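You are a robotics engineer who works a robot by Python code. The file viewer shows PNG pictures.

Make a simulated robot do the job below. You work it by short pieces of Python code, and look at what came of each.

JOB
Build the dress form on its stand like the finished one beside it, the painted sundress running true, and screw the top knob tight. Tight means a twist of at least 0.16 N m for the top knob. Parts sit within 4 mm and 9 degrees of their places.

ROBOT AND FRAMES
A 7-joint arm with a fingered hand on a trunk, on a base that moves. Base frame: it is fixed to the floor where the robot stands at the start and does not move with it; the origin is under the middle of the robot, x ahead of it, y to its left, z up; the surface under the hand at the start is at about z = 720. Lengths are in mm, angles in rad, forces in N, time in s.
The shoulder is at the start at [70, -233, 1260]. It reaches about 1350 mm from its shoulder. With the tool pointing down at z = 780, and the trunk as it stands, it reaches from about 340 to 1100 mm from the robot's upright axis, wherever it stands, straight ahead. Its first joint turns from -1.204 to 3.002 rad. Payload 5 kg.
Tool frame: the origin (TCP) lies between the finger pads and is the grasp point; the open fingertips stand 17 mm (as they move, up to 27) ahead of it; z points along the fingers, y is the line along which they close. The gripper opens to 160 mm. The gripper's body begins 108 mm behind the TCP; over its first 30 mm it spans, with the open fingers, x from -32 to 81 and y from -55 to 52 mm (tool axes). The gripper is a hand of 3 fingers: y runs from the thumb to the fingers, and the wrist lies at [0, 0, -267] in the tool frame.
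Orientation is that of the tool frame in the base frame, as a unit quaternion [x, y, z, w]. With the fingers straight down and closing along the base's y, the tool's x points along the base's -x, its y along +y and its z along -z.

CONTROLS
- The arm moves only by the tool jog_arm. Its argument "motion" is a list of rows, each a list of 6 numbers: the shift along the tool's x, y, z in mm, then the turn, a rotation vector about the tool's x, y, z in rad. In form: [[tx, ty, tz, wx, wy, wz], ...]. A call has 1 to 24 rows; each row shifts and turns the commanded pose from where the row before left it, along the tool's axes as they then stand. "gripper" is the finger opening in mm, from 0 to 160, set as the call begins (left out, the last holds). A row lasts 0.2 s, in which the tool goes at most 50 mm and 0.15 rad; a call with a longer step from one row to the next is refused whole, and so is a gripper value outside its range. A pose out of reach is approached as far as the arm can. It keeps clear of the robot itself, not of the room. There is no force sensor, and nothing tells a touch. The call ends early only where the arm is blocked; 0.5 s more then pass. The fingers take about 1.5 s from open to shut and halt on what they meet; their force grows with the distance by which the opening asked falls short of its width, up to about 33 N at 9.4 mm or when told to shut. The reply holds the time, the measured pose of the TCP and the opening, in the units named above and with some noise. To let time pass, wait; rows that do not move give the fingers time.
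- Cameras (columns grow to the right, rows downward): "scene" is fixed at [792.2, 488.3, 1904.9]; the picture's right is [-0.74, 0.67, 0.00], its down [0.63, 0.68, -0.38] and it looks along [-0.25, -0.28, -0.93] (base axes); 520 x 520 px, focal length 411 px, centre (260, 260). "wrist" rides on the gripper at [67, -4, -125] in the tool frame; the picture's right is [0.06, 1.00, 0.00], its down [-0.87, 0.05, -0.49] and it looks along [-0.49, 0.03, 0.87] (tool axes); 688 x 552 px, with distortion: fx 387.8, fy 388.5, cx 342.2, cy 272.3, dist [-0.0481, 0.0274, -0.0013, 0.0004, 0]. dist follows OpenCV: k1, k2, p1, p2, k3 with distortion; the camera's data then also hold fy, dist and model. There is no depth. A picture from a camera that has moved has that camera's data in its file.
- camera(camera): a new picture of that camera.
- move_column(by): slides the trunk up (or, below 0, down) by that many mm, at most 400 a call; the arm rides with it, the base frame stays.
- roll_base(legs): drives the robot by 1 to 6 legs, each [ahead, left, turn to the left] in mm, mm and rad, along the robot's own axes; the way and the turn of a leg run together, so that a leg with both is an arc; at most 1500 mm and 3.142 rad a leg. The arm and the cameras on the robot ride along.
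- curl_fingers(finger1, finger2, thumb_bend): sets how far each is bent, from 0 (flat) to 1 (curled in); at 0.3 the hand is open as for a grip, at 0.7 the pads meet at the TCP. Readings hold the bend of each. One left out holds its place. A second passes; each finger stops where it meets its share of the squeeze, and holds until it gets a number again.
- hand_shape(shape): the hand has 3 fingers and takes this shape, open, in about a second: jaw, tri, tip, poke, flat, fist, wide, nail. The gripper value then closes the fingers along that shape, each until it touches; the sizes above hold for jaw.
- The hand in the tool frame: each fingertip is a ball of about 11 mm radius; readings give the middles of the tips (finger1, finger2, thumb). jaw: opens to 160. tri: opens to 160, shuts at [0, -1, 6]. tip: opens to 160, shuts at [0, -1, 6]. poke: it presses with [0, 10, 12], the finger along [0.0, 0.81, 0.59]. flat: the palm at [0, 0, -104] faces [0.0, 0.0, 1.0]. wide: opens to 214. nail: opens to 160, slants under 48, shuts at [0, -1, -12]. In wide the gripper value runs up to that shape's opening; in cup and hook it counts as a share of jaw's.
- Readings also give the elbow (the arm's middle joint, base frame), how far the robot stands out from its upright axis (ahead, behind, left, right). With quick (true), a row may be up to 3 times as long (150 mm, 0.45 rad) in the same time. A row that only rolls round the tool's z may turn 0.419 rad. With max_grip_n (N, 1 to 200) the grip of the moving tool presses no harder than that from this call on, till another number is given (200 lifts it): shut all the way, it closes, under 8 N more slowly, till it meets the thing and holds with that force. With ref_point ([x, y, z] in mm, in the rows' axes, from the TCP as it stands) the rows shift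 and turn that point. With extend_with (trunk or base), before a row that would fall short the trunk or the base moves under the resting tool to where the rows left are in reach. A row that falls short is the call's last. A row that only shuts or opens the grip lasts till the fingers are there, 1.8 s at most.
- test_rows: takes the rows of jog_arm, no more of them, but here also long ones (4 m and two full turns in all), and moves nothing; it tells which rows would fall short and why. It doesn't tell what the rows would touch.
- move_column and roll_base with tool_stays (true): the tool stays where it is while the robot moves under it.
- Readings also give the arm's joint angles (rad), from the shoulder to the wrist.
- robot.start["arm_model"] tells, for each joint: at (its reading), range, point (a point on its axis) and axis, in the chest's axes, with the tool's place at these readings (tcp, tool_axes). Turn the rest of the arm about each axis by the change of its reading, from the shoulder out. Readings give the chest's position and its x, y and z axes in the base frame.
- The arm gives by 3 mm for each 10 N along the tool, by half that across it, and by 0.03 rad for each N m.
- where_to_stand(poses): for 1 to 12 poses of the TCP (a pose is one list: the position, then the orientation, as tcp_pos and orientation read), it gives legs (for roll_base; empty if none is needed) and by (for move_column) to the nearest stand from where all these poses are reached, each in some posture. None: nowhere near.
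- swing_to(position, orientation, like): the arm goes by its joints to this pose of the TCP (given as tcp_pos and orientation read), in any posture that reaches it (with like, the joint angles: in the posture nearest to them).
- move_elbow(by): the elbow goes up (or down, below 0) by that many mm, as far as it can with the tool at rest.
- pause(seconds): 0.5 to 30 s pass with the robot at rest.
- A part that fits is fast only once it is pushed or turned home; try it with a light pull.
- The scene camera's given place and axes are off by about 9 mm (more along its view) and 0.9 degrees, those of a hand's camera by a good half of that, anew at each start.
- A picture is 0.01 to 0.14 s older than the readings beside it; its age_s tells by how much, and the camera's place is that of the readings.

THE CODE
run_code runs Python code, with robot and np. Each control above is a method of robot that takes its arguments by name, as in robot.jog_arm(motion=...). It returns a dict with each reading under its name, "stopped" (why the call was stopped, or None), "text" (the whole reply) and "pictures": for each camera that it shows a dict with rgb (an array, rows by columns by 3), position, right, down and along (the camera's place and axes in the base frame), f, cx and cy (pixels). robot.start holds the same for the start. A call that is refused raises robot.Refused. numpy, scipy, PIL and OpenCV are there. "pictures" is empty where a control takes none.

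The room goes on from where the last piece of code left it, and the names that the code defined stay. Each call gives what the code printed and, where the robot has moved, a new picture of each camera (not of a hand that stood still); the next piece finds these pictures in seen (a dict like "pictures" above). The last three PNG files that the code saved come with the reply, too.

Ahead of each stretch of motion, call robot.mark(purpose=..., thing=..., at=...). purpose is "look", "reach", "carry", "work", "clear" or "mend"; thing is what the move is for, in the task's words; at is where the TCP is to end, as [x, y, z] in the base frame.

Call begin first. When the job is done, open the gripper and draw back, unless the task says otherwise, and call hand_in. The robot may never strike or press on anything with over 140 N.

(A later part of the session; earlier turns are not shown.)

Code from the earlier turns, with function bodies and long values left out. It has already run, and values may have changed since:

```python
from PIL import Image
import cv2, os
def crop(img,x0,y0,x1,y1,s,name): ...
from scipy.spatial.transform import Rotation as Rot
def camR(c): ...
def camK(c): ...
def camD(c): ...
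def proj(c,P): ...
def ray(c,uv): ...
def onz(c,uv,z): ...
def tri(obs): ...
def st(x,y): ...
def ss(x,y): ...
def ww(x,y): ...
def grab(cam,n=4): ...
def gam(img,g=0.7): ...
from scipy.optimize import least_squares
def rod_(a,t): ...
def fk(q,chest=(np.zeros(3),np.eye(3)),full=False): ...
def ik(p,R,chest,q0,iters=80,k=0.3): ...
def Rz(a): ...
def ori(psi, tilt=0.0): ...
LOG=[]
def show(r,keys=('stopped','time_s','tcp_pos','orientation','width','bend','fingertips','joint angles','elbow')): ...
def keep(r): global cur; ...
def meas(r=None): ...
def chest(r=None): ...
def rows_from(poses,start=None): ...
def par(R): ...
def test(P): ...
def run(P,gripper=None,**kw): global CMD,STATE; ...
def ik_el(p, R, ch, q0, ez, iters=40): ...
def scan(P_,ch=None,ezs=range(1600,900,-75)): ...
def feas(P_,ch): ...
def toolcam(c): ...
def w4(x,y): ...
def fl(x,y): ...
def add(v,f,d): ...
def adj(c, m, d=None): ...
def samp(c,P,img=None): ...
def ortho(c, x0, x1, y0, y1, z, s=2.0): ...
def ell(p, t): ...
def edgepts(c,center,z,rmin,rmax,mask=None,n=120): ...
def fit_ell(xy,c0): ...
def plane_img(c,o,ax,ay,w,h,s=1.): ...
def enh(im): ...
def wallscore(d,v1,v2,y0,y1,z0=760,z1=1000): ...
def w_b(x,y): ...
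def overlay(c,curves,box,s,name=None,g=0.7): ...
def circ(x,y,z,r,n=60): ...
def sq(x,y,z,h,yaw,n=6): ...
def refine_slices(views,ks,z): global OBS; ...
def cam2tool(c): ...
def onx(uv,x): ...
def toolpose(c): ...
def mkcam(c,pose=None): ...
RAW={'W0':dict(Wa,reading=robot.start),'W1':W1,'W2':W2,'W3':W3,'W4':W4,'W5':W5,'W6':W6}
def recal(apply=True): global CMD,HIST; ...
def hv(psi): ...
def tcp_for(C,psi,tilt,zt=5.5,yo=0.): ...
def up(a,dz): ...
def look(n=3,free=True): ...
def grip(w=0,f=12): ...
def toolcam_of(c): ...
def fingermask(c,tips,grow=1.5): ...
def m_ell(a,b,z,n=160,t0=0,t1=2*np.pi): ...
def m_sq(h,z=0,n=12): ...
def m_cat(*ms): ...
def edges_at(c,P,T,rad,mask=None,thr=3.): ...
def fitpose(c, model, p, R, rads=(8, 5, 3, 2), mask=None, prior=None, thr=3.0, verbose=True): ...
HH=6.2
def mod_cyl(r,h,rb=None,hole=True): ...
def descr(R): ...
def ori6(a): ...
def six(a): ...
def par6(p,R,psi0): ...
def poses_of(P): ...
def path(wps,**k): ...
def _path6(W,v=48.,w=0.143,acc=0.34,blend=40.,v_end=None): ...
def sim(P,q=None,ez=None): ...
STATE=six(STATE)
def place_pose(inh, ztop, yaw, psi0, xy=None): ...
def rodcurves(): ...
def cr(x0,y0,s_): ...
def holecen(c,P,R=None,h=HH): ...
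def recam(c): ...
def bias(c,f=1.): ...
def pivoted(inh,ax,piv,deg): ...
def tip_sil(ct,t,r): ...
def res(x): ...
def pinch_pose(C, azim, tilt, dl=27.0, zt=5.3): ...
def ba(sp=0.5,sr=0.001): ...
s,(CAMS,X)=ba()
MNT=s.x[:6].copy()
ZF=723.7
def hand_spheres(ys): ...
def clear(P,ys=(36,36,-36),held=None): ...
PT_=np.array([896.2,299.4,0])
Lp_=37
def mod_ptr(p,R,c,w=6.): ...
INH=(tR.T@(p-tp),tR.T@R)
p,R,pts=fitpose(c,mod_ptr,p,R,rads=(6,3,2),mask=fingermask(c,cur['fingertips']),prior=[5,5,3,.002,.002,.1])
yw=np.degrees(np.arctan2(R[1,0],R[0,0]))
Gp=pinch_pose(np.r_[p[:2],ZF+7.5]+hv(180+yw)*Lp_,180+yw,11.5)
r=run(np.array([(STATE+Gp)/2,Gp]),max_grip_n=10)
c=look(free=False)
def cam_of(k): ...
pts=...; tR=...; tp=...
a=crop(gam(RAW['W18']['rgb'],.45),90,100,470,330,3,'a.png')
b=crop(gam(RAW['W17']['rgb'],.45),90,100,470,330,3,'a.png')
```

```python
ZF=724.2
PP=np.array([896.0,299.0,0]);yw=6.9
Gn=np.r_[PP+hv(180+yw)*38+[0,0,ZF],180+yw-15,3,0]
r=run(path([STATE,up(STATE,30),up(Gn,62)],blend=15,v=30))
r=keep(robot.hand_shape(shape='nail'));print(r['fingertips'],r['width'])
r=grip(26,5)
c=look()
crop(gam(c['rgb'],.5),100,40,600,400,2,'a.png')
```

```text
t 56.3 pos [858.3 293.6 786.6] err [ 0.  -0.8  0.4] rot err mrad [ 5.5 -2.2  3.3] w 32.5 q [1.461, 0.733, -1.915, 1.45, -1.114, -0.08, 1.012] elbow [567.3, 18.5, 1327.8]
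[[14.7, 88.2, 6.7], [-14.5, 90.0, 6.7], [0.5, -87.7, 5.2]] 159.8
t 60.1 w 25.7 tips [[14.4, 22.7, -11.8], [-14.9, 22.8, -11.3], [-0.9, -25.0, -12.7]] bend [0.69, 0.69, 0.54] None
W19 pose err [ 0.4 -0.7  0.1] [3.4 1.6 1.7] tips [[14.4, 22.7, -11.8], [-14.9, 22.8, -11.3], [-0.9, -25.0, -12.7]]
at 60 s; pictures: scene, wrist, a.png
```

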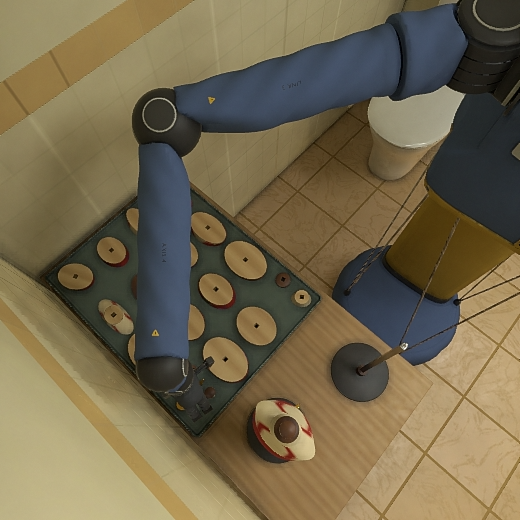

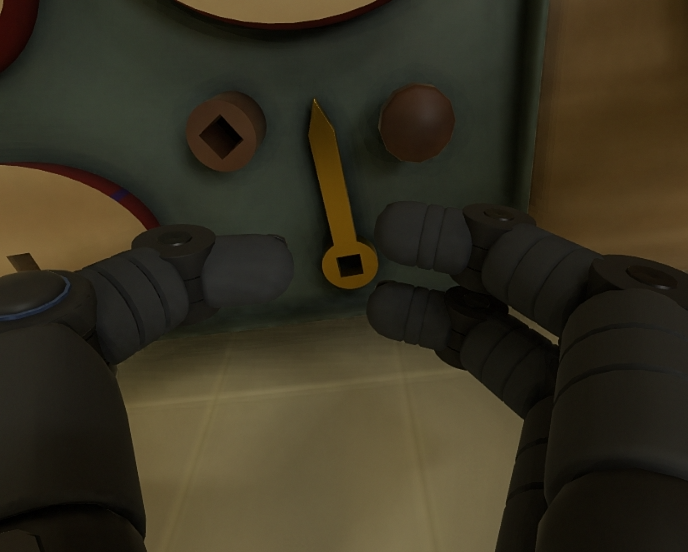

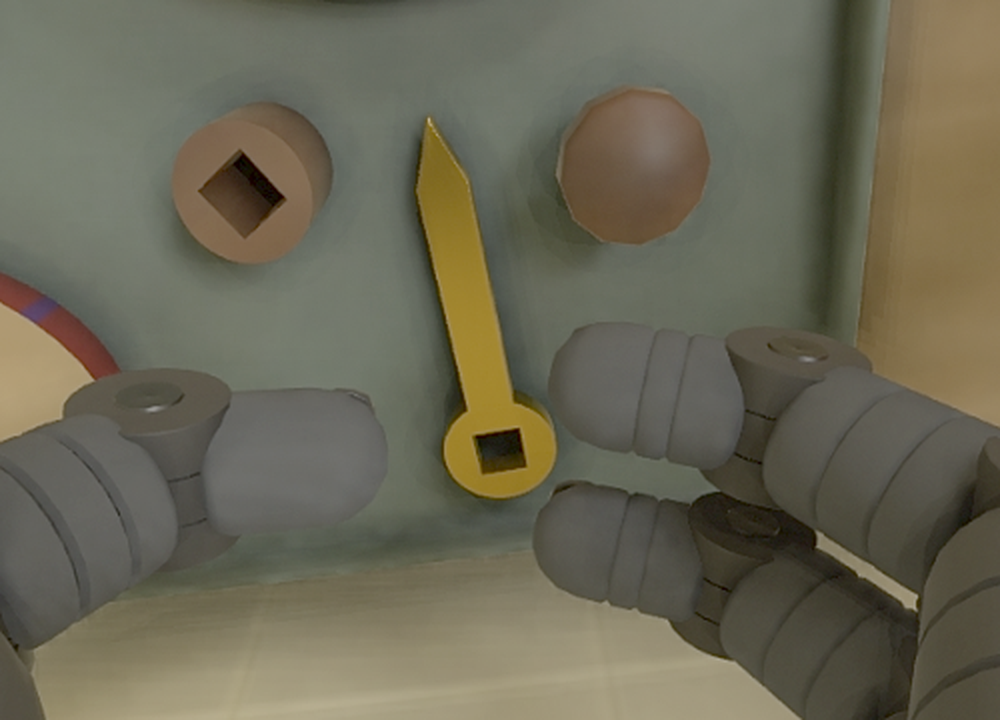

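```python
KN,e=tri([(c,np.array([416.3,122.7])),(cam_of('W15'),np.array([391.5,75.5])),(CAMS['W3'],fl(826,612))]);print(KN,e)
p,R,pts=fitpose(c,mod_ptr,PP+[0,0,732.3],Rz(np.radians(6.9)),rads=(4,3,2),prior=[5,5,.3,.002,.002,.1]);print(p,descr(R))
S2=np.array([821.8,251.3,749.6])
for L,sk in((38,15),(36,14),(35,12)):
    g=np.r_[np.r_[p[:2],ZF+2.5]+hv(180+yw)*L,180+yw-sk,3,0];Rg=ori6(g)
    k=Rg.T@(KN-g[:3]);s2=Rg.T@(S2-g[:3]);rg=Rg.T@(p-g[:3])
    print(L,sk,'knob',k,'gap %.1f'%(k[0]-14.3-15-13),'sp2',s2,'gap %.1f'%(s2[0]-14-14),'ring',rg,'f2 tip to ring %.1f'%np.hypot(-15-rg[0],22.8-rg[1]))
```

```text
[823.3 330.  746.6] [array([ 1.8, -0.1]), array([-1.1,  0.3]), array([-0.3, -0.1])]
fit n 148 med 0.10 inl 0.94 sd [0.1 0.  0.2 0.1 0.1 0.1]
[896.6 298.2 732.7] tilt x,y (deg) [-0.  0.] yaw 7.0
38 15 knob [ 39.3  31.1 -22. ] gap -3.0 sp2 [ 29.5 -47.1 -24.5] gap 1.5 ring [-37.    9.8  -4. ] f2 tip to ring 25.5
36 14 knob [ 40.7  31.3 -22.1] gap -1.6 sp2 [ 32.3 -47.  -24.6] gap 4.3 ring [-35.2   8.7  -4.1] f2 tip to ring 24.6
35 12 knob [ 40.5  32.5 -22.1] gap -1.8 sp2 [ 34.9 -46.1 -24.8] gap 6.9 ring [-34.5   7.3  -4.2] f2 tip to ring 24.9
at 60 s; pictures: none, as the robot has not moved
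```

```python
Gn=np.r_[np.r_[p[:2],ZF+1.0]+hv(187)*33+hv(83)*2.5,187-14,3,0];print(Gn)
r=run(path([STATE,up(Gn,42),Gn],v=16,blend=8,v_end=.3))
c=look(free=False);tp,tR=c['tool'];print('tip heights',[round((tp+tR@t)[2]-ZF,1) for t in np.array(cur['fingertips'])])
p,R,pts=fitpose(c,mod_ptr,p,R,rads=(4,3,2),prior=[5,5,3,.002,.002,.1]);print(p,descr(R))
overlay(c,[(pts,(0,255,0))],(100,40,600,400),2,'a.png',.5)
```

```text
[864.2 296.6 725.2 173.    3.    0. ]
t 61.9 pos [865.  296.8 725.6] err [0.8 0.2 0.4] rot err mrad [ 1.3  0.2 -3.9] w 26.1 q [1.398, 0.684, -1.944, 1.358, -1.04, -0.08, 0.963] elbow [574.4, 41.8, 1297.8]
W20 pose err [0.6 0.1 0.2] [ 0.8  0.9 -3.4] tips [[14.4, 22.7, -11.8], [-14.9, 23.4, -11.6], [-0.9, -25.0, -12.7]]
tip heights [np.float64(12.2), np.float64(13.5), np.float64(13.9)]
fit n 141 med 0.16 inl 0.96 sd [0.2 0.  0.2 0.1 0.1 0. ]
[896.4 298.6 732. ] tilt x,y (deg) [-0.1 -0. ] yaw 6.9
at 62 s; pictures: scene, wrist, a.png
```

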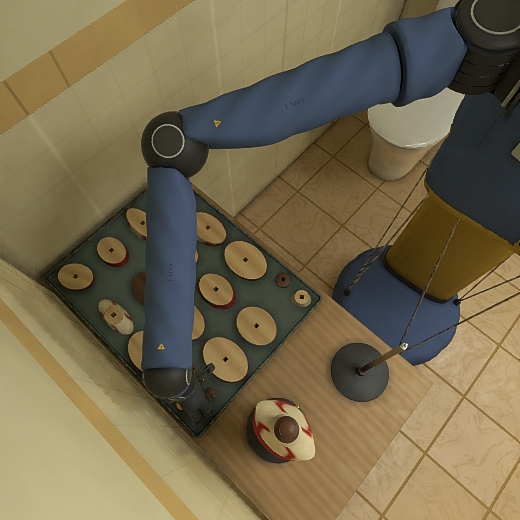

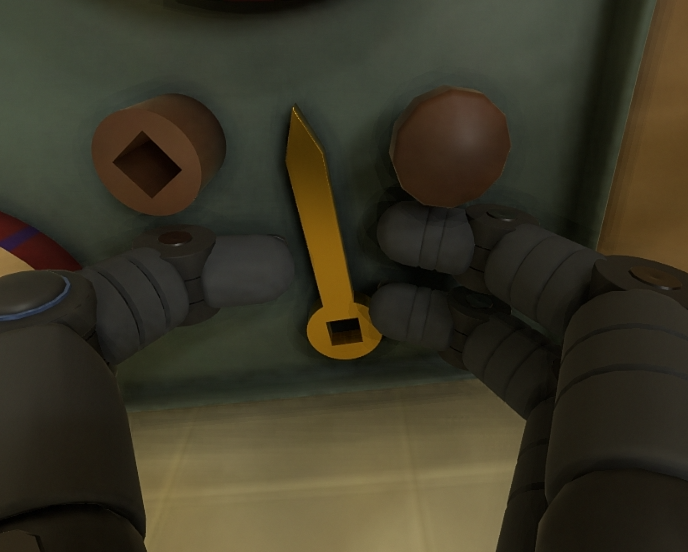

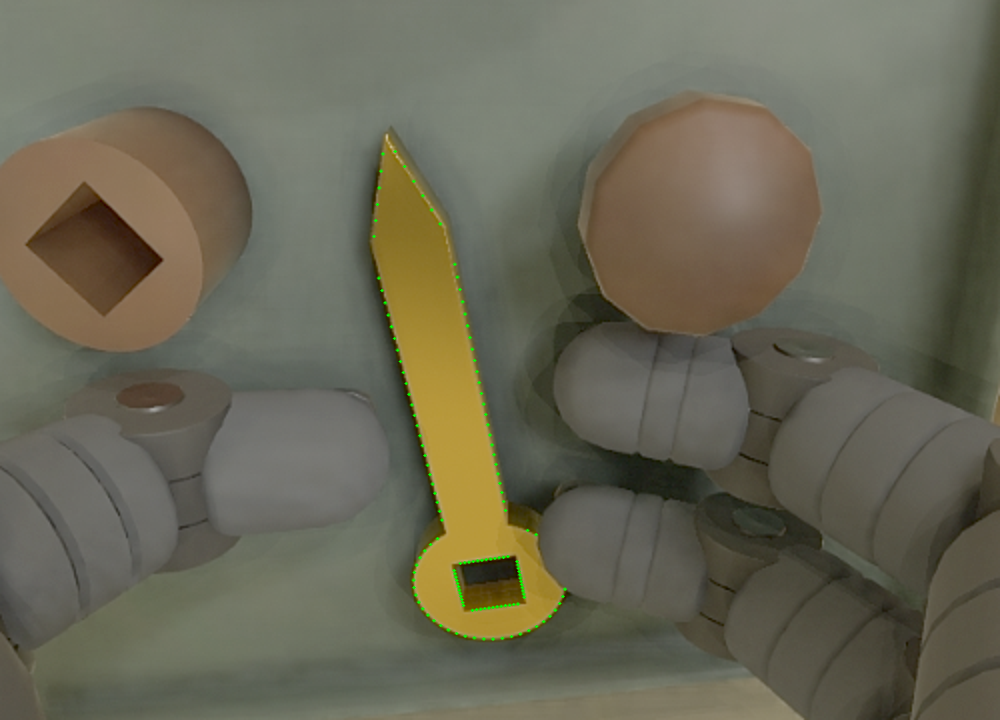

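```python
r=run(np.array([up(STATE,-2.2)]))
r=grip(0,5)
c=look(free=False);tp,tR=c['tool'];print('tip heights',[round((tp+tR@t)[2]-ZF,1) for t in np.array(cur['fingertips'])])
crop(gam(c['rgb'],.5),100,40,600,400,2,'a.png')
```

```text
t 62.7 pos [863.8 296.9 723.2] err [-0.4  0.3  0.2] rot err mrad [ 1.3  0.2 -1.9] w 26.3 q [1.395, 0.684, -1.944, 1.354, -1.037, -0.082, 0.962] elbow [573.7, 38.7, 1294.8]
t 64.5 w 11.9 tips [[15.1, 10.7, -12.0], [-14.7, 20.9, -11.8], [-0.3, -18.2, -13.7]] bend [0.75, 0.7, 0.58] None
W21 pose err [-0.1 -0.1  0.4] [ 1.9  0.5 -2.2] tips [[15.1, 10.7, -12.0], [-14.7, 20.9, -11.8], [-0.3, -18.2, -13.7]]
tip heights [np.float64(10.4), np.float64(11.8), np.float64(12.9)]
at 65 s; pictures: scene, wrist, a.png
```

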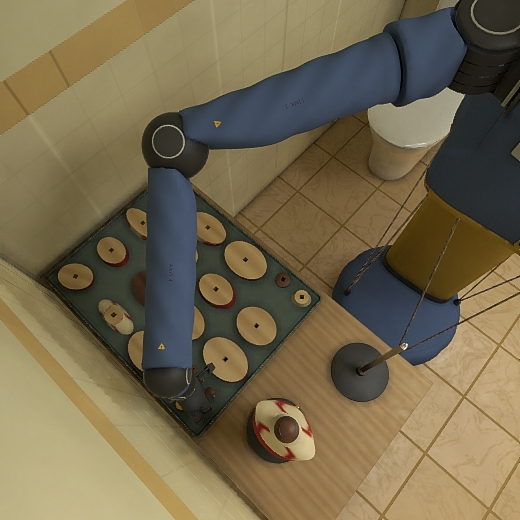

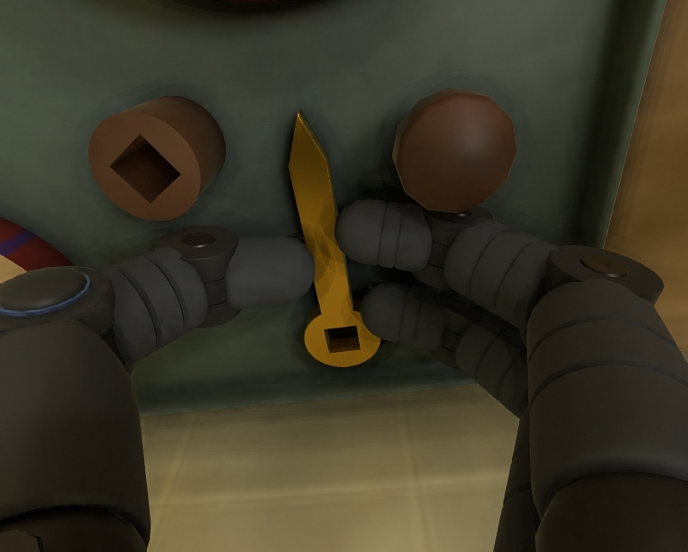

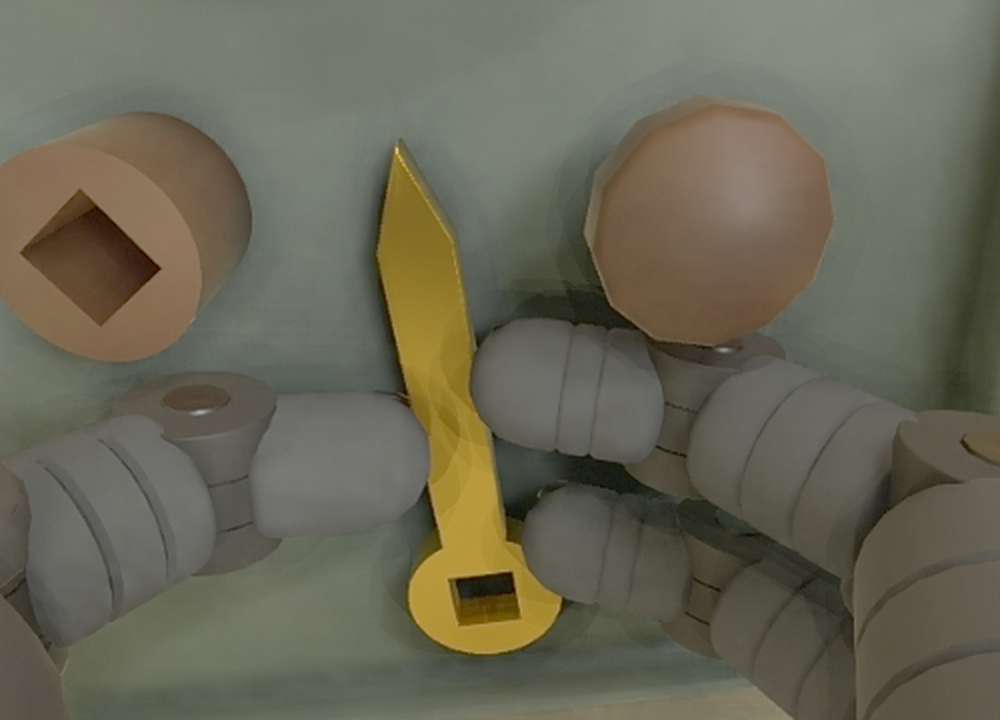

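```python
robot.mark(purpose='carry',thing='gold pointer',at=[450,567,768])
r=run(np.array([up(STATE,d) for d in(4,12,20,28,36,46,56)]))
c=look();tp,tR=c['tool']
p,R,pts=fitpose(c,mod_ptr,p+[0,0,56],R,rads=(14,8,5,3,2),mask=fingermask(c,cur['fingertips']));print(p,descr(R))
INH=(tR.T@(p-tp),tR.T@R);print(INH[0],INH[1][:,2].round(3).tolist())
overlay(c,[(pts,(0,255,0))],(180,60,500,400),3,'a.png',.5)
```

```text
t 66.3 pos [864.6 296.1 780.9] err [ 0.4 -0.5  1.9] rot err mrad [ 1.2 -1.8 -3.9] w 7.7 q [1.456, 0.717, -1.927, 1.424, -1.101, -0.075, 0.991] elbow [569.0, 25.9, 1328.5]
W22 pose err [-0.4 -0.4  1.3] [ 2.1 -1.5 -4.1] tips [[14.9, 8.8, -11.4], [-15.0, 16.4, -11.5], [-0.3, -18.2, -13.7]]
fit n 24 med 0.10 inl 0.92 sd [1.  0.5 1.2 1.3 1.3 1. ]
[894.8 298.7 783.4] tilt x,y (deg) [  0.2 -21.8] yaw 17.4
[-30.5   6.4  -1.4] [-0.101, -0.374, -0.922]
at 66 s; pictures: scene, wrist, a.png
```

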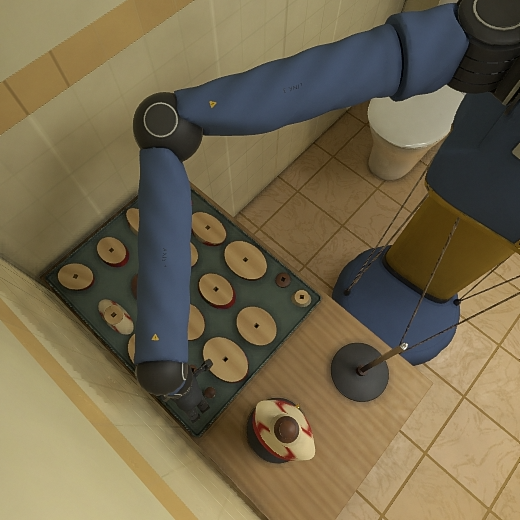

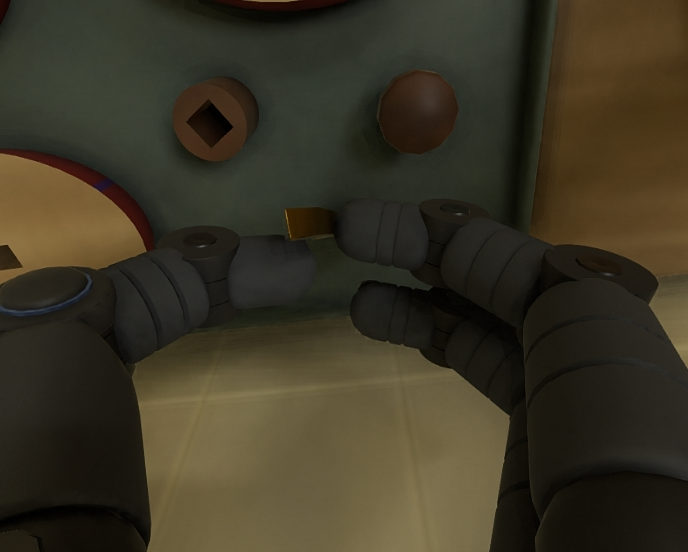

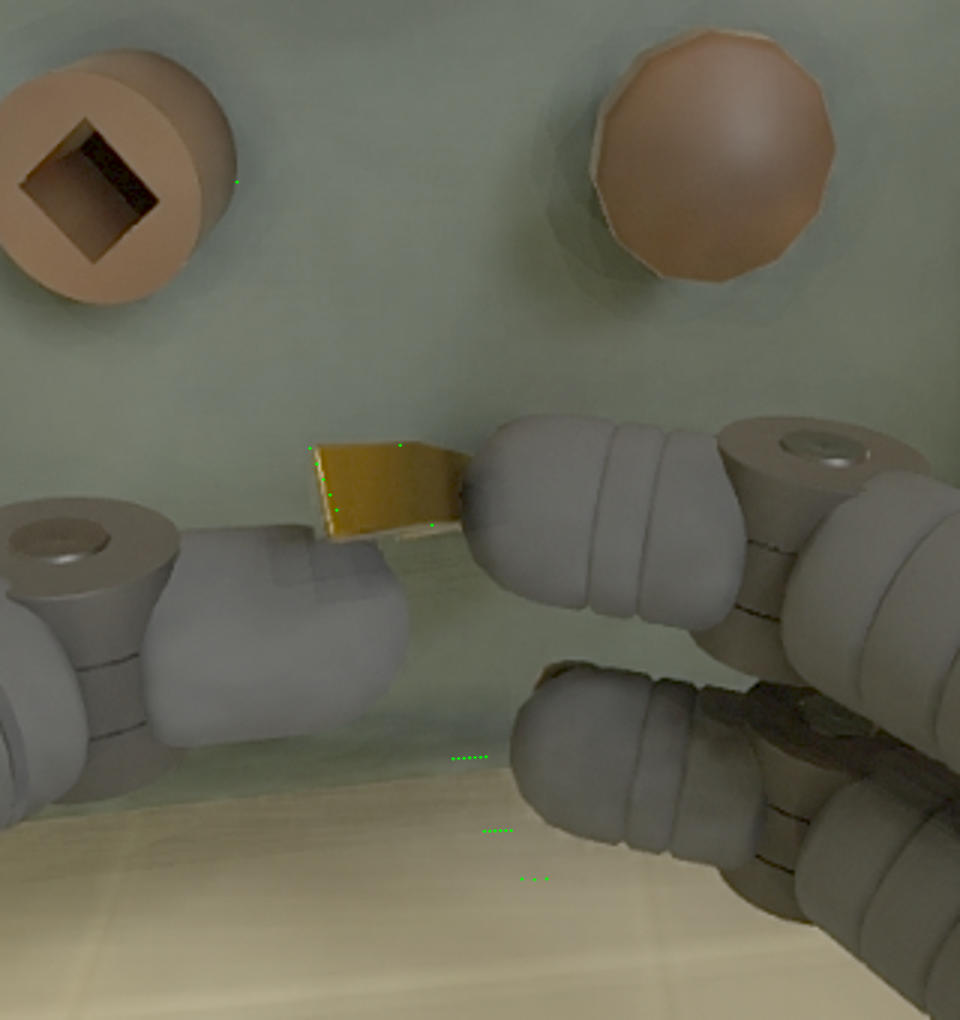

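```python
crop(gam(c['rgb'],.5),275,190,355,255,14,'a.png')
ct=toolcam_of(c)
f=cr(180,60,3)
obs=[([-84,0,0],f(331,538)),([-84,0,-8],f(313,446)),([-68,6,-8],f(418,441)),([-68,6,0],f(432,522))]
def res(x):
    Rr=Rot.from_rotvec(x[3:]).as_matrix();P_=np.array([o[0] for o in obs],float)@Rr.T+x[:3]
    r_=((proj(ct,P_)-np.array([o[1] for o in obs]))/1.0).ravel()
    t1,t2,t3=np.array(cur['fingertips']);a=Rr.T@(t1-x[:3]);b=Rr.T@(t3-x[:3])
    return np.r_[r_,(np.hypot(abs(a[1])-6,max(a[2],0))-10.3)/1.5,(np.hypot(abs(b[1])-6,max(b[2],0))-10.3)/1.5]
R0=Rot.from_rotvec([0,np.radians(50),0]).as_matrix()@np.diag([-1,1,-1.])
sol=least_squares(res,np.r_[-20,8,25,Rot.from_matrix(R0).as_rotvec()]);Rr=Rot.from_rotvec(sol.x[3:]).as_matrix();print(sol.fun.round(1),sol.x[:3])
pw=tp+tR@sol.x[:3];Rw=tR@Rr;print('ring centre',pw,'axis to ring',Rw[:,0].round(2).tolist(),'width dir',Rw[:,1].round(2).tolist())
print('tips in the pointer frame',[(Rr.T@(np.array(t)-sol.x[:3])).round(1).tolist() for t in cur['fingertips']])
im=gam(ortho(cam_of('W15'),860,950,220,370,ZF,5),.5).copy()
for x in range(860,950,10): cv2.putText(im,str(x),(0,(950-x)*5),0,0.4,(255,255,0),1);cv2.line(im,(28,(950-x)*5),(750,(950-x)*5),(255,255,0),1) if x in(920,930) else None
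Image.fromarray(im).save('b.png')
```

```text
[ 0.   0.  -0.  -0.1 -0.2  0.2  0.2  0.   0.4  0.7] [-10.2   2.   41.4]
ring centre [876.3 296.7 739.5] axis to ring [0.44, 0.12, -0.89] width dir [-0.17, 0.98, 0.05]
tips in the pointer frame [[-56.4, 16.8, 1.0], [-44.0, 15.5, 29.2], [-57.4, -13.2, 8.8]]
at 66 s; pictures: a.png, b.png
```

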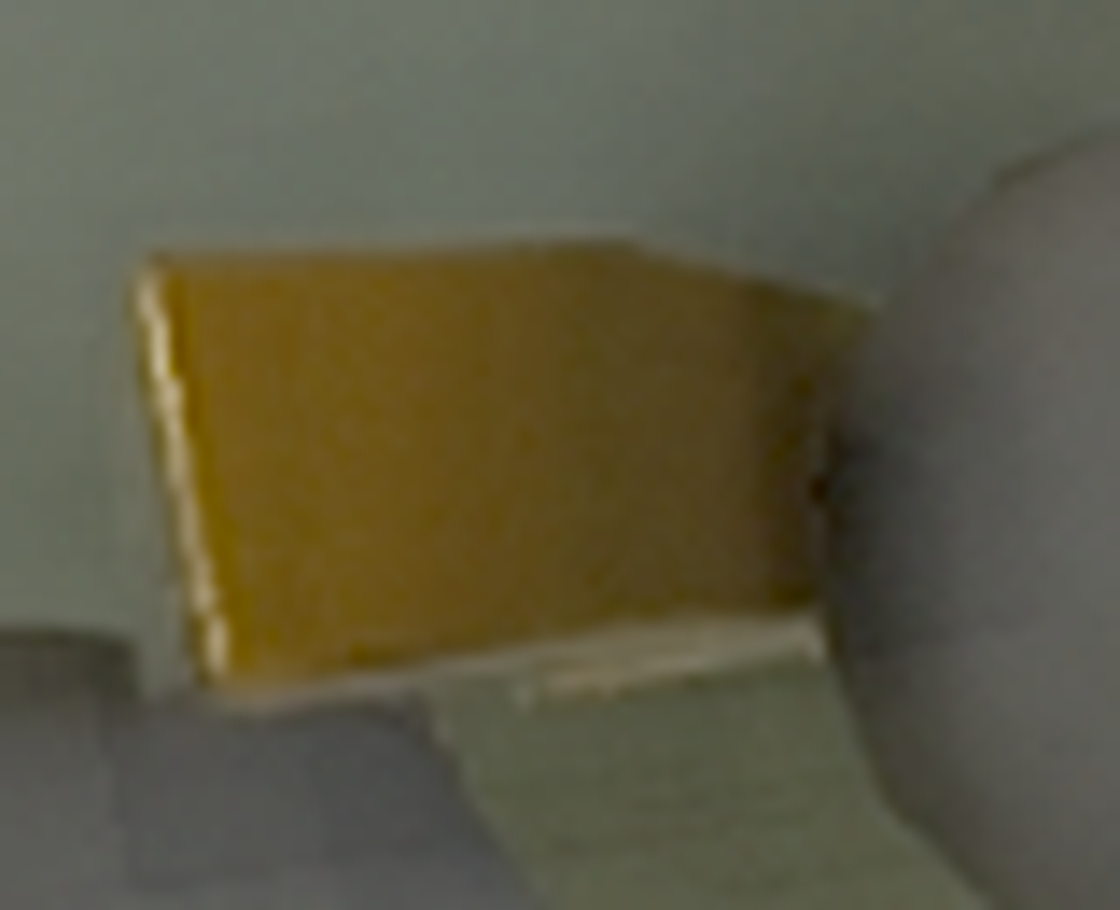

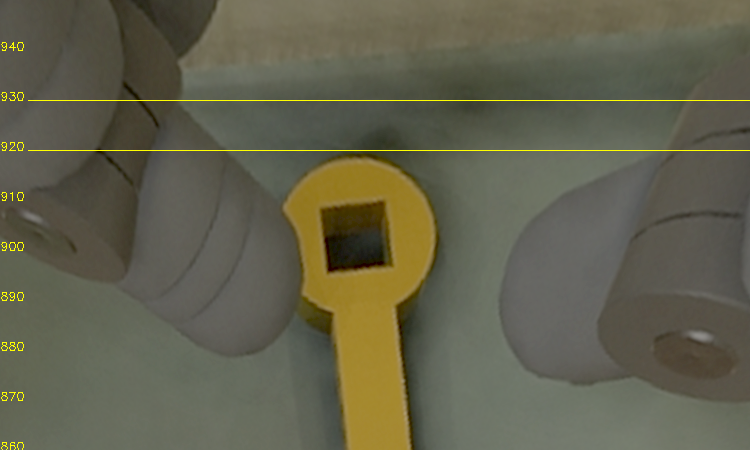

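```python
robot.mark(purpose='mend',thing='gold pointer',at=[874,295,728])
D=np.r_[Gn[:2]+[9.5,-1.5],ZF+3.5,Gn[3]-9,3,0]
r=run(path([STATE,D],v=11,acc=.6,v_end=.5))
r=grip(28,5)
c=look(free=False);tp,tR=c['tool']
overlay(c,[(mod_ptr(0,0,0)[0]@Rz(np.radians(0)).T+[905,294,732.3],(0,255,0))],(100,40,600,420),2,'a.png',.5)
```

```text
t 68.0 pos [873.9 294.3 730.1] err [ 0.2 -0.8  2.4] rot err mrad [ 3.2 -0.6  0.4] w 0.0 q [1.377, 0.679, -1.901, 1.323, -1.068, -0.091, 1.087] elbow [575.5, 45.8, 1291.4]
t 69.1 w 29.6 tips [[14.5, 24.6, -11.6], [-14.2, 24.0, -12.0], [-0.7, -26.4, -12.4]] bend [0.68, 0.69, 0.54] None
W23 pose err [0.6 0.8 1.3] [ 4.4 -3.3  1.5] tips [[14.5, 24.6, -11.6], [-14.2, 24.0, -12.0], [-0.7, -26.4, -12.4]]
at 69 s; pictures: scene, wrist, a.png
```

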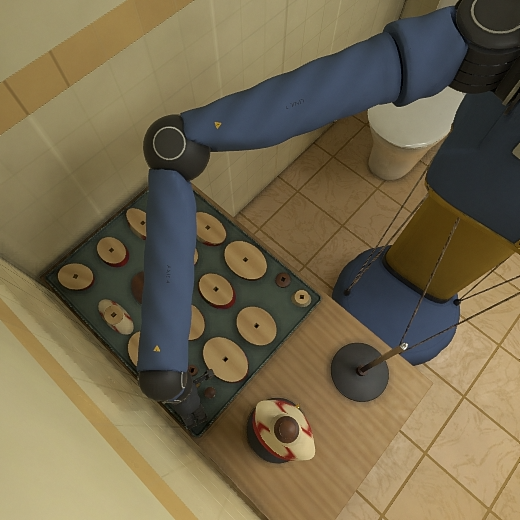

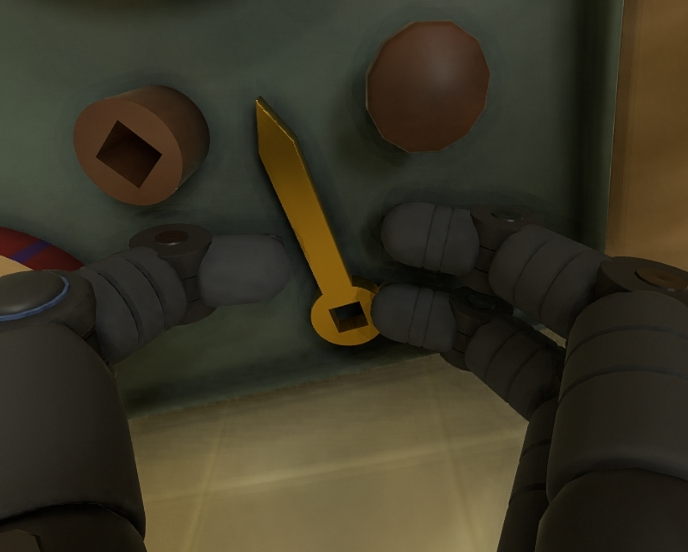

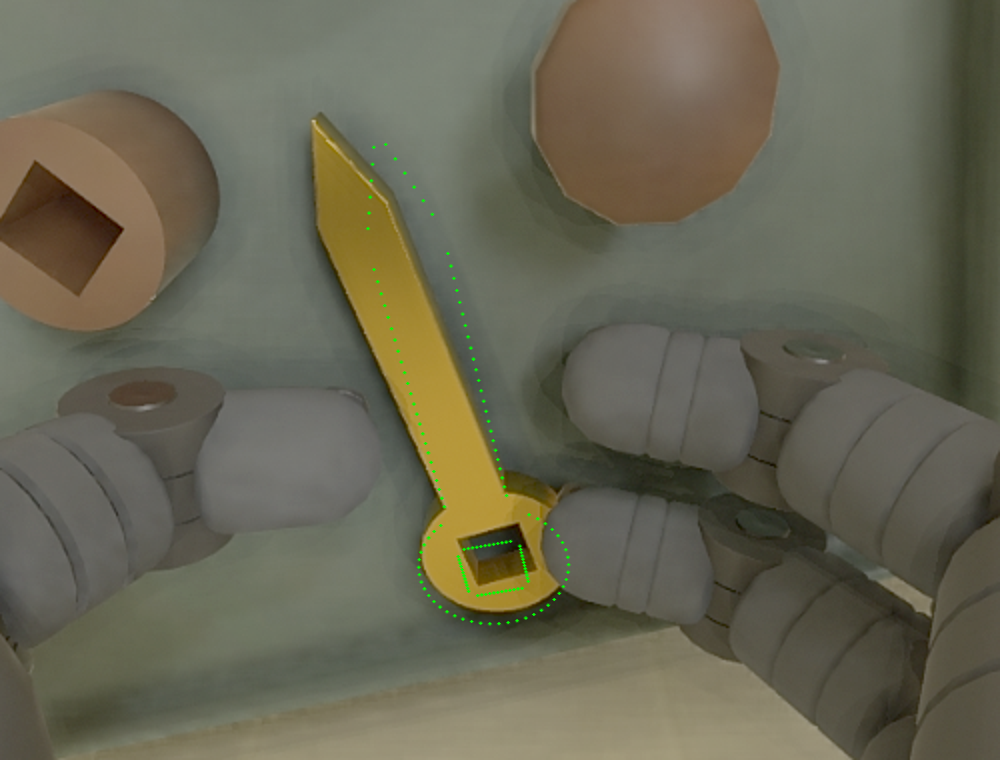

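```python
p,R,pts=fitpose(c,mod_ptr,np.array([902.5,294.5,732.3]),Rz(np.radians(7)),rads=(8,5,3,2),mask=fingermask(c,cur['fingertips']),prior=[5,5,.5,.002,.002,.1]);print(p,descr(R))
yw=np.degrees(np.arctan2(R[1,0],R[0,0]))
KN,e=tri([(c,np.array([427.5,86.])),(cam_of('W19'),np.array([416.3,122.7])),(cam_of('W20'),np.array([450.,146.]))]);print(KN,e)
for L,sk in((40,12),(42,13),(41,10),(44,14)):
    g=np.r_[np.r_[p[:2],ZF-1]+hv(180+yw)*L,180+yw-sk,3,0];Rg=ori6(g)
    k=Rg.T@(KN-g[:3]);s2=Rg.T@(S2-g[:3]);rg=Rg.T@(p-g[:3])
    print(L,sk,g,'knob',k,'sp2',s2,'ring',rg,'f2 tip to ring %.1f'%np.hypot(-15-rg[0],24-rg[1]))
g=Gn;print('before: knob',ori6(g).T@(KN-g[:3]))
```

```text
fit n 127 med 0.20 inl 0.95 sd [0.1 0.  0.2 0.1 0.1 0.1]
[901.3 295.6 732.7] tilt x,y (deg) [-0.1 -0.1] yaw 6.9
[823.  330.5 745.6] [array([-4.6,  2.5]), array([ 2.6, -1.6]), array([0.6, 0.8])]
40 12 [861.6 290.8 723.2 174.9   3.    0. ] knob [ 40.7  36.1 -24.5] sp2 [ 34.6 -42.9 -28.3] ring [-39.6   8.3  -7.5] f2 tip to ring 29.2
42 13 [859.6 290.5 723.2 173.9   3.    0. ] knob [ 39.4  35.8 -24.5] sp2 [ 31.9 -43.1 -28.1] ring [-41.4   9.4  -7.4] f2 tip to ring 30.1
41 10 [860.6 290.7 723.2 176.9   3.    0. ] knob [ 38.5  37.8 -24.4] sp2 [ 35.1 -41.4 -28.3] ring [-40.8   7.1  -7.4] f2 tip to ring 30.8
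44 14 [857.6 290.3 723.2 172.9   3.    0. ] knob [ 38.1  35.6 -24.4] sp2 [ 29.2 -43.1 -28. ] ring [-43.1  10.6  -7.3] f2 tip to ring 31.1
before: knob [ 43.9  28.6 -22.7]
at 69 s; pictures: none, as the robot has not moved
```

```python
KN=onz(c,[427.5,86.],747.)[0];print(KN)
Gn=np.r_[np.r_[p[:2],ZF-1.5]+hv(180+yw)*39,180+yw-14,2.5,0];print(Gn,ori6(Gn).T@(KN-Gn[:3]))
r=run(path([STATE,up(Gn,6),Gn],v=8,blend=3,acc=.7,v_end=.5))
r=grip(0,5)
c=look(free=False);crop(gam(c['rgb'],.5),100,40,600,420,2,'a.png')
r=run(np.array([up(STATE,d) for d in(3,8,14)]),gripper=0,max_grip_n=9)
c=look(free=False);tp,tR=c['tool']
p,R,pts=fitpose(c,mod_ptr,p+[0,0,13],R,rads=(14,8,5,3,2),mask=fingermask(c,cur['fingertips']));print(p,descr(R))
overlay(c,[(pts,(0,255,0))],(100,40,600,420),2,'b.png',.5)
```

```text
[822.4 331.5 747. ]
[862.5 290.9 722.7 172.9   2.5   0. ] [ 43.8  35.3 -26.2]
t 70.1 pos [863.3 289.8 722.7] err [ 0.8 -1.1  0. ] rot err mrad [-1.7 -6.3  2.6] w 28.5 q [1.393, 0.689, -1.944, 1.353, -1.038, -0.08, 0.953] elbow [570.8, 37.1, 1298.6]
t 71.4 w 9.4 tips [[14.9, 9.4, -12.2], [-15.2, 16.6, -11.6], [0.0, -20.2, -12.7]] bend [0.75, 0.72, 0.57] None
W24 pose err [ 0.8 -0.2  1.1] [-1.3 -5.9  1. ] tips [[14.9, 9.4, -12.2], [-15.2, 16.6, -11.6], [0.0, -20.2, -12.7]]
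t 72.4 pos [862.4 291.7 737.4] err [-0.1  0.8  0.7] rot err mrad [ 0.3 -6.5  2.6] w 4.6 q [1.407, 0.698, -1.937, 1.375, -1.056, -0.082, 0.962] elbow [570.9, 34.4, 1304.5]
W25 pose err [-0.4  1.4  0.7] [-0.5 -5.4  2.3] tips [[15.1, 9.5, -11.7], [-15.3, 10.9, -13.7], [-0.2, -17.5, -12.8]]
fit n 57 med 0.28 inl 0.77 sd [0.3 0.1 0.4 0.9 0.7 0.1]
[901.7 293.2 740.5] tilt x,y (deg) [-1.  18.9] yaw 4.1
at 72 s; pictures: scene, wrist, a.png, b.png
```

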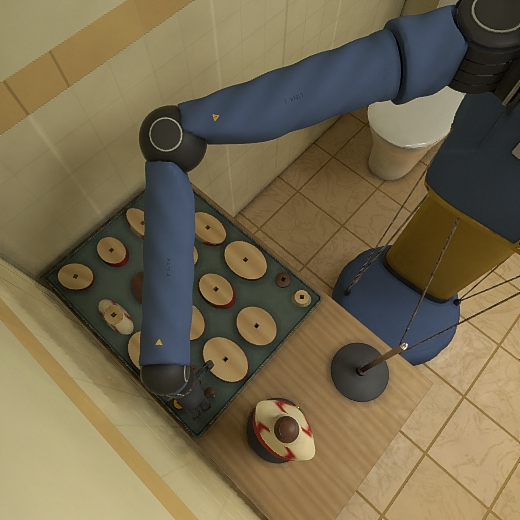

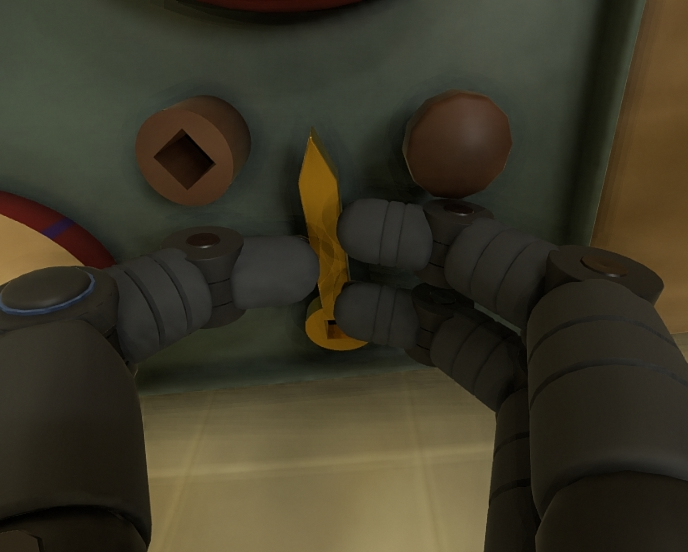

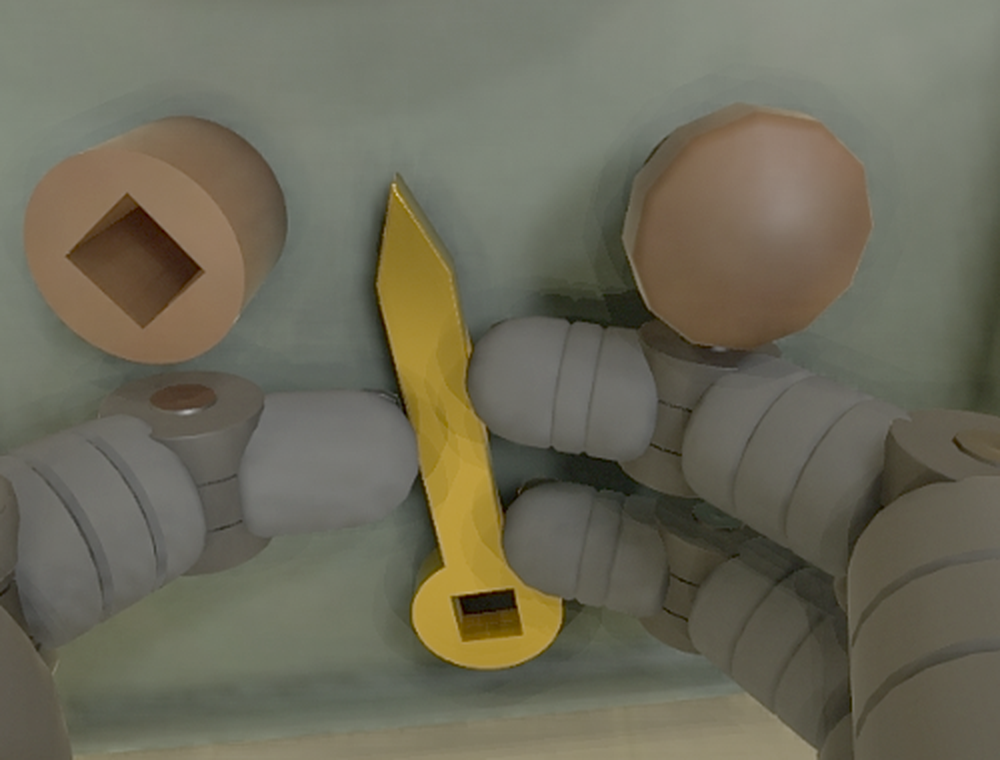

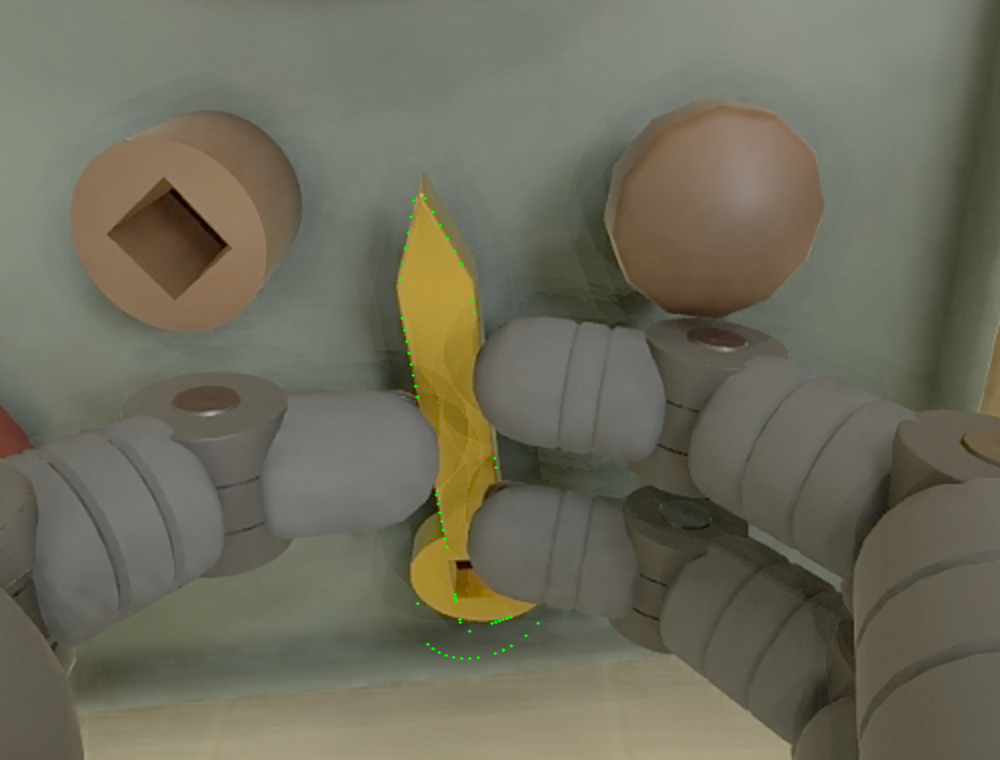

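```python
r=run(np.array([up(STATE,-6),up(STATE,-11)]))
r=grip(36,5)
c=look(free=False);tp,tR=c['tool']
p,R,pts=fitpose(c,mod_ptr,np.array([901.3,294.5,732.5]),Rz(np.radians(5)),rads=(12,8,5,3,2),mask=fingermask(c,cur['fingertips']),prior=[5,5,.5,.002,.002,.1]);print(p,descr(R))
overlay(c,[(pts,(0,255,0))],(100,40,600,420),2,'b.png',.5)
```

```text
t 73.1 pos [863.4 291.9 727.7] err [0.9 1.  2. ] rot err mrad [-1.7 -6.4  0.6] w 2.5 q [1.393, 0.691, -1.937, 1.358, -1.045, -0.084, 0.953] elbow [573.7, 36.4, 1299.2]
t 74.6 w 36.4 tips [[14.7, 29.3, -10.5], [-15.3, 29.0, -10.7], [0.0, -29.9, -13.6]] bend [0.66, 0.65, 0.51] None
W26 pose err [0.5 0.7 1.3] [-1.8 -6.1  1. ] tips [[14.7, 29.3, -10.5], [-15.3, 29.0, -10.7], [0.0, -29.9, -13.6]]
fit n 147 med 0.14 inl 0.94 sd [0.2 0.  0.2 0.1 0.1 0. ]
[901.4 292.5 733. ] tilt x,y (deg) [-0.1  0. ] yaw 2.8
at 75 s; pictures: scene, wrist, b.png
```

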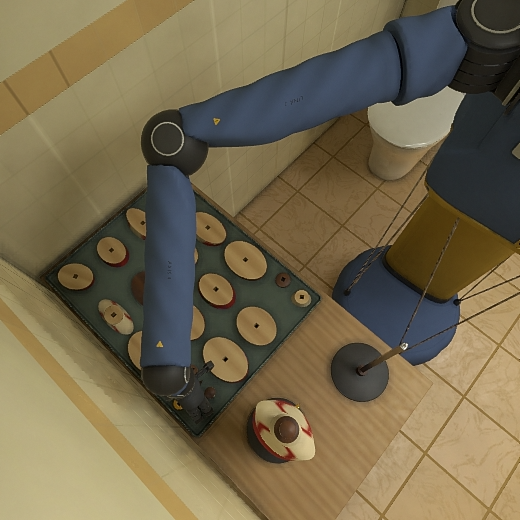

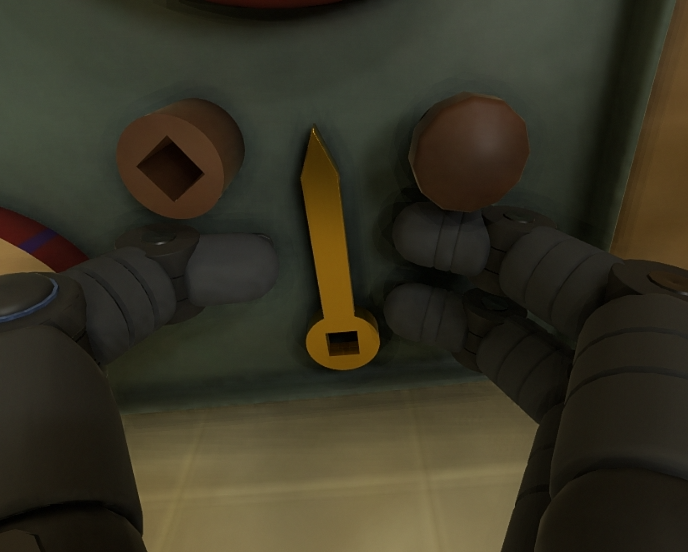

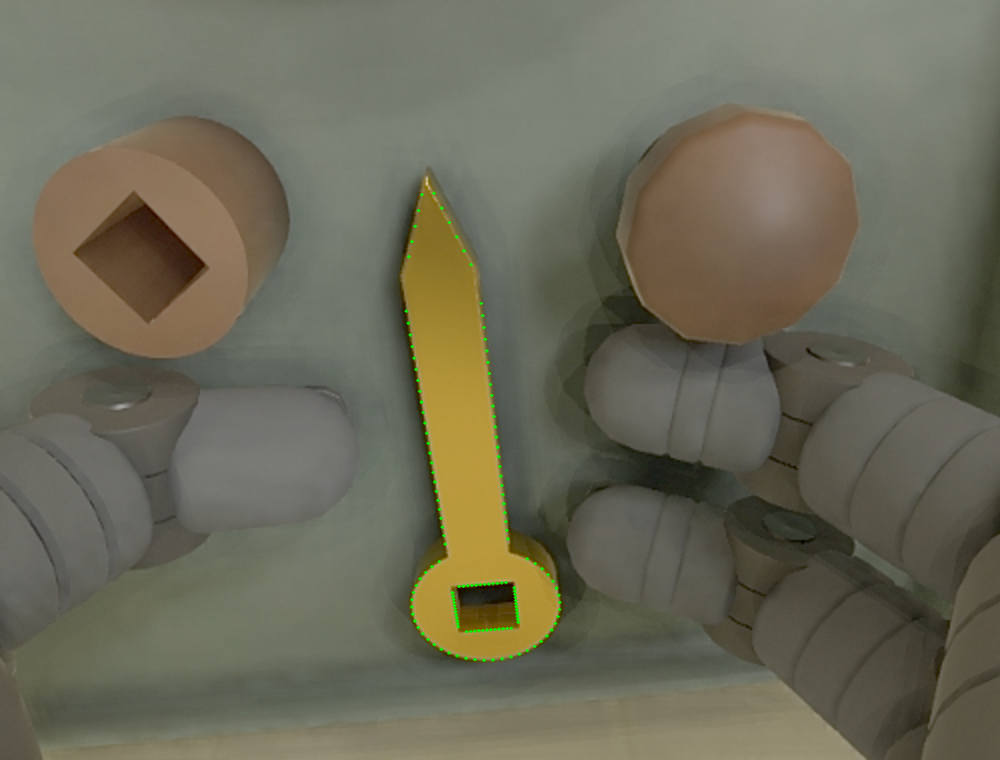

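```python
yw=np.degrees(np.arctan2(R[1,0],R[0,0]))
Gn=np.r_[np.r_[p[:2],ZF-1.8]+hv(180+yw)*18.5+hv(90+yw)*1.0,180+yw,0,0];print(Gn)
r=run(path([STATE,up(Gn,5),Gn],v=10,w=.06,blend=3,acc=.7,v_end=.5))
r=grip(0,5)
c=look(free=False);crop(gam(c['rgb'],.5),100,40,600,420,2,'a.png')
r=run(np.array([up(STATE,d) for d in(3,9,17,25)]))
c=look(free=False);tp,tR=c['tool']
p,R,pts=fitpose(c,mod_ptr,p+[0,0,24],R,rads=(14,8,5,3,2),mask=fingermask(c,cur['fingertips']));print(p,descr(R))
overlay(c,[(pts,(0,255,0))],(100,40,600,420),2,'b.png',.5)
```

```text
[882.9 292.6 722.4 182.8   0.    0. ]
t 76.0 pos [883.  292.7 723.1] err [0.1 0.1 0.7] rot err mrad [ 2.   0.  -6.1] w 36.9 q [1.41, 0.635, -1.986, 1.248, -1.044, 0.028, 0.756] elbow [585.9, 64.2, 1302.5]
t 77.5 w 12.5 tips [[15.4, 9.9, -10.9], [-15.1, 18.2, -11.9], [-0.4, -22.8, -12.7]] bend [0.74, 0.71, 0.55] None
W27 pose err [0.7 0.1 0.4] [3.3 0.5 3.6] tips [[15.4, 9.9, -10.9], [-15.1, 18.2, -11.9], [-0.4, -22.8, -12.7]]
t 78.8 pos [882.9 292.  747.7] err [ 0.  -0.6  0.3] rot err mrad [2.  0.  1.9] w 3.6 q [1.436, 0.653, -1.974, 1.281, -1.073, 0.026, 0.756] elbow [586.0, 59.4, 1318.5]
W28 pose err [0.1 0.1 0.4] [2.2 0.  2.8] tips [[14.8, 7.4, -11.6], [-15.2, 13.7, -11.1], [-0.2, -15.1, -13.9]]
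fit n 68 med 0.22 inl 0.82 sd [0.2 0.1 0.3 0.9 0.6 0.1]
[903.5 289.7 747.4] tilt x,y (deg) [ -6.3 -21.7] yaw -1.1
at 79 s; pictures: scene, wrist, a.png, b.png
```

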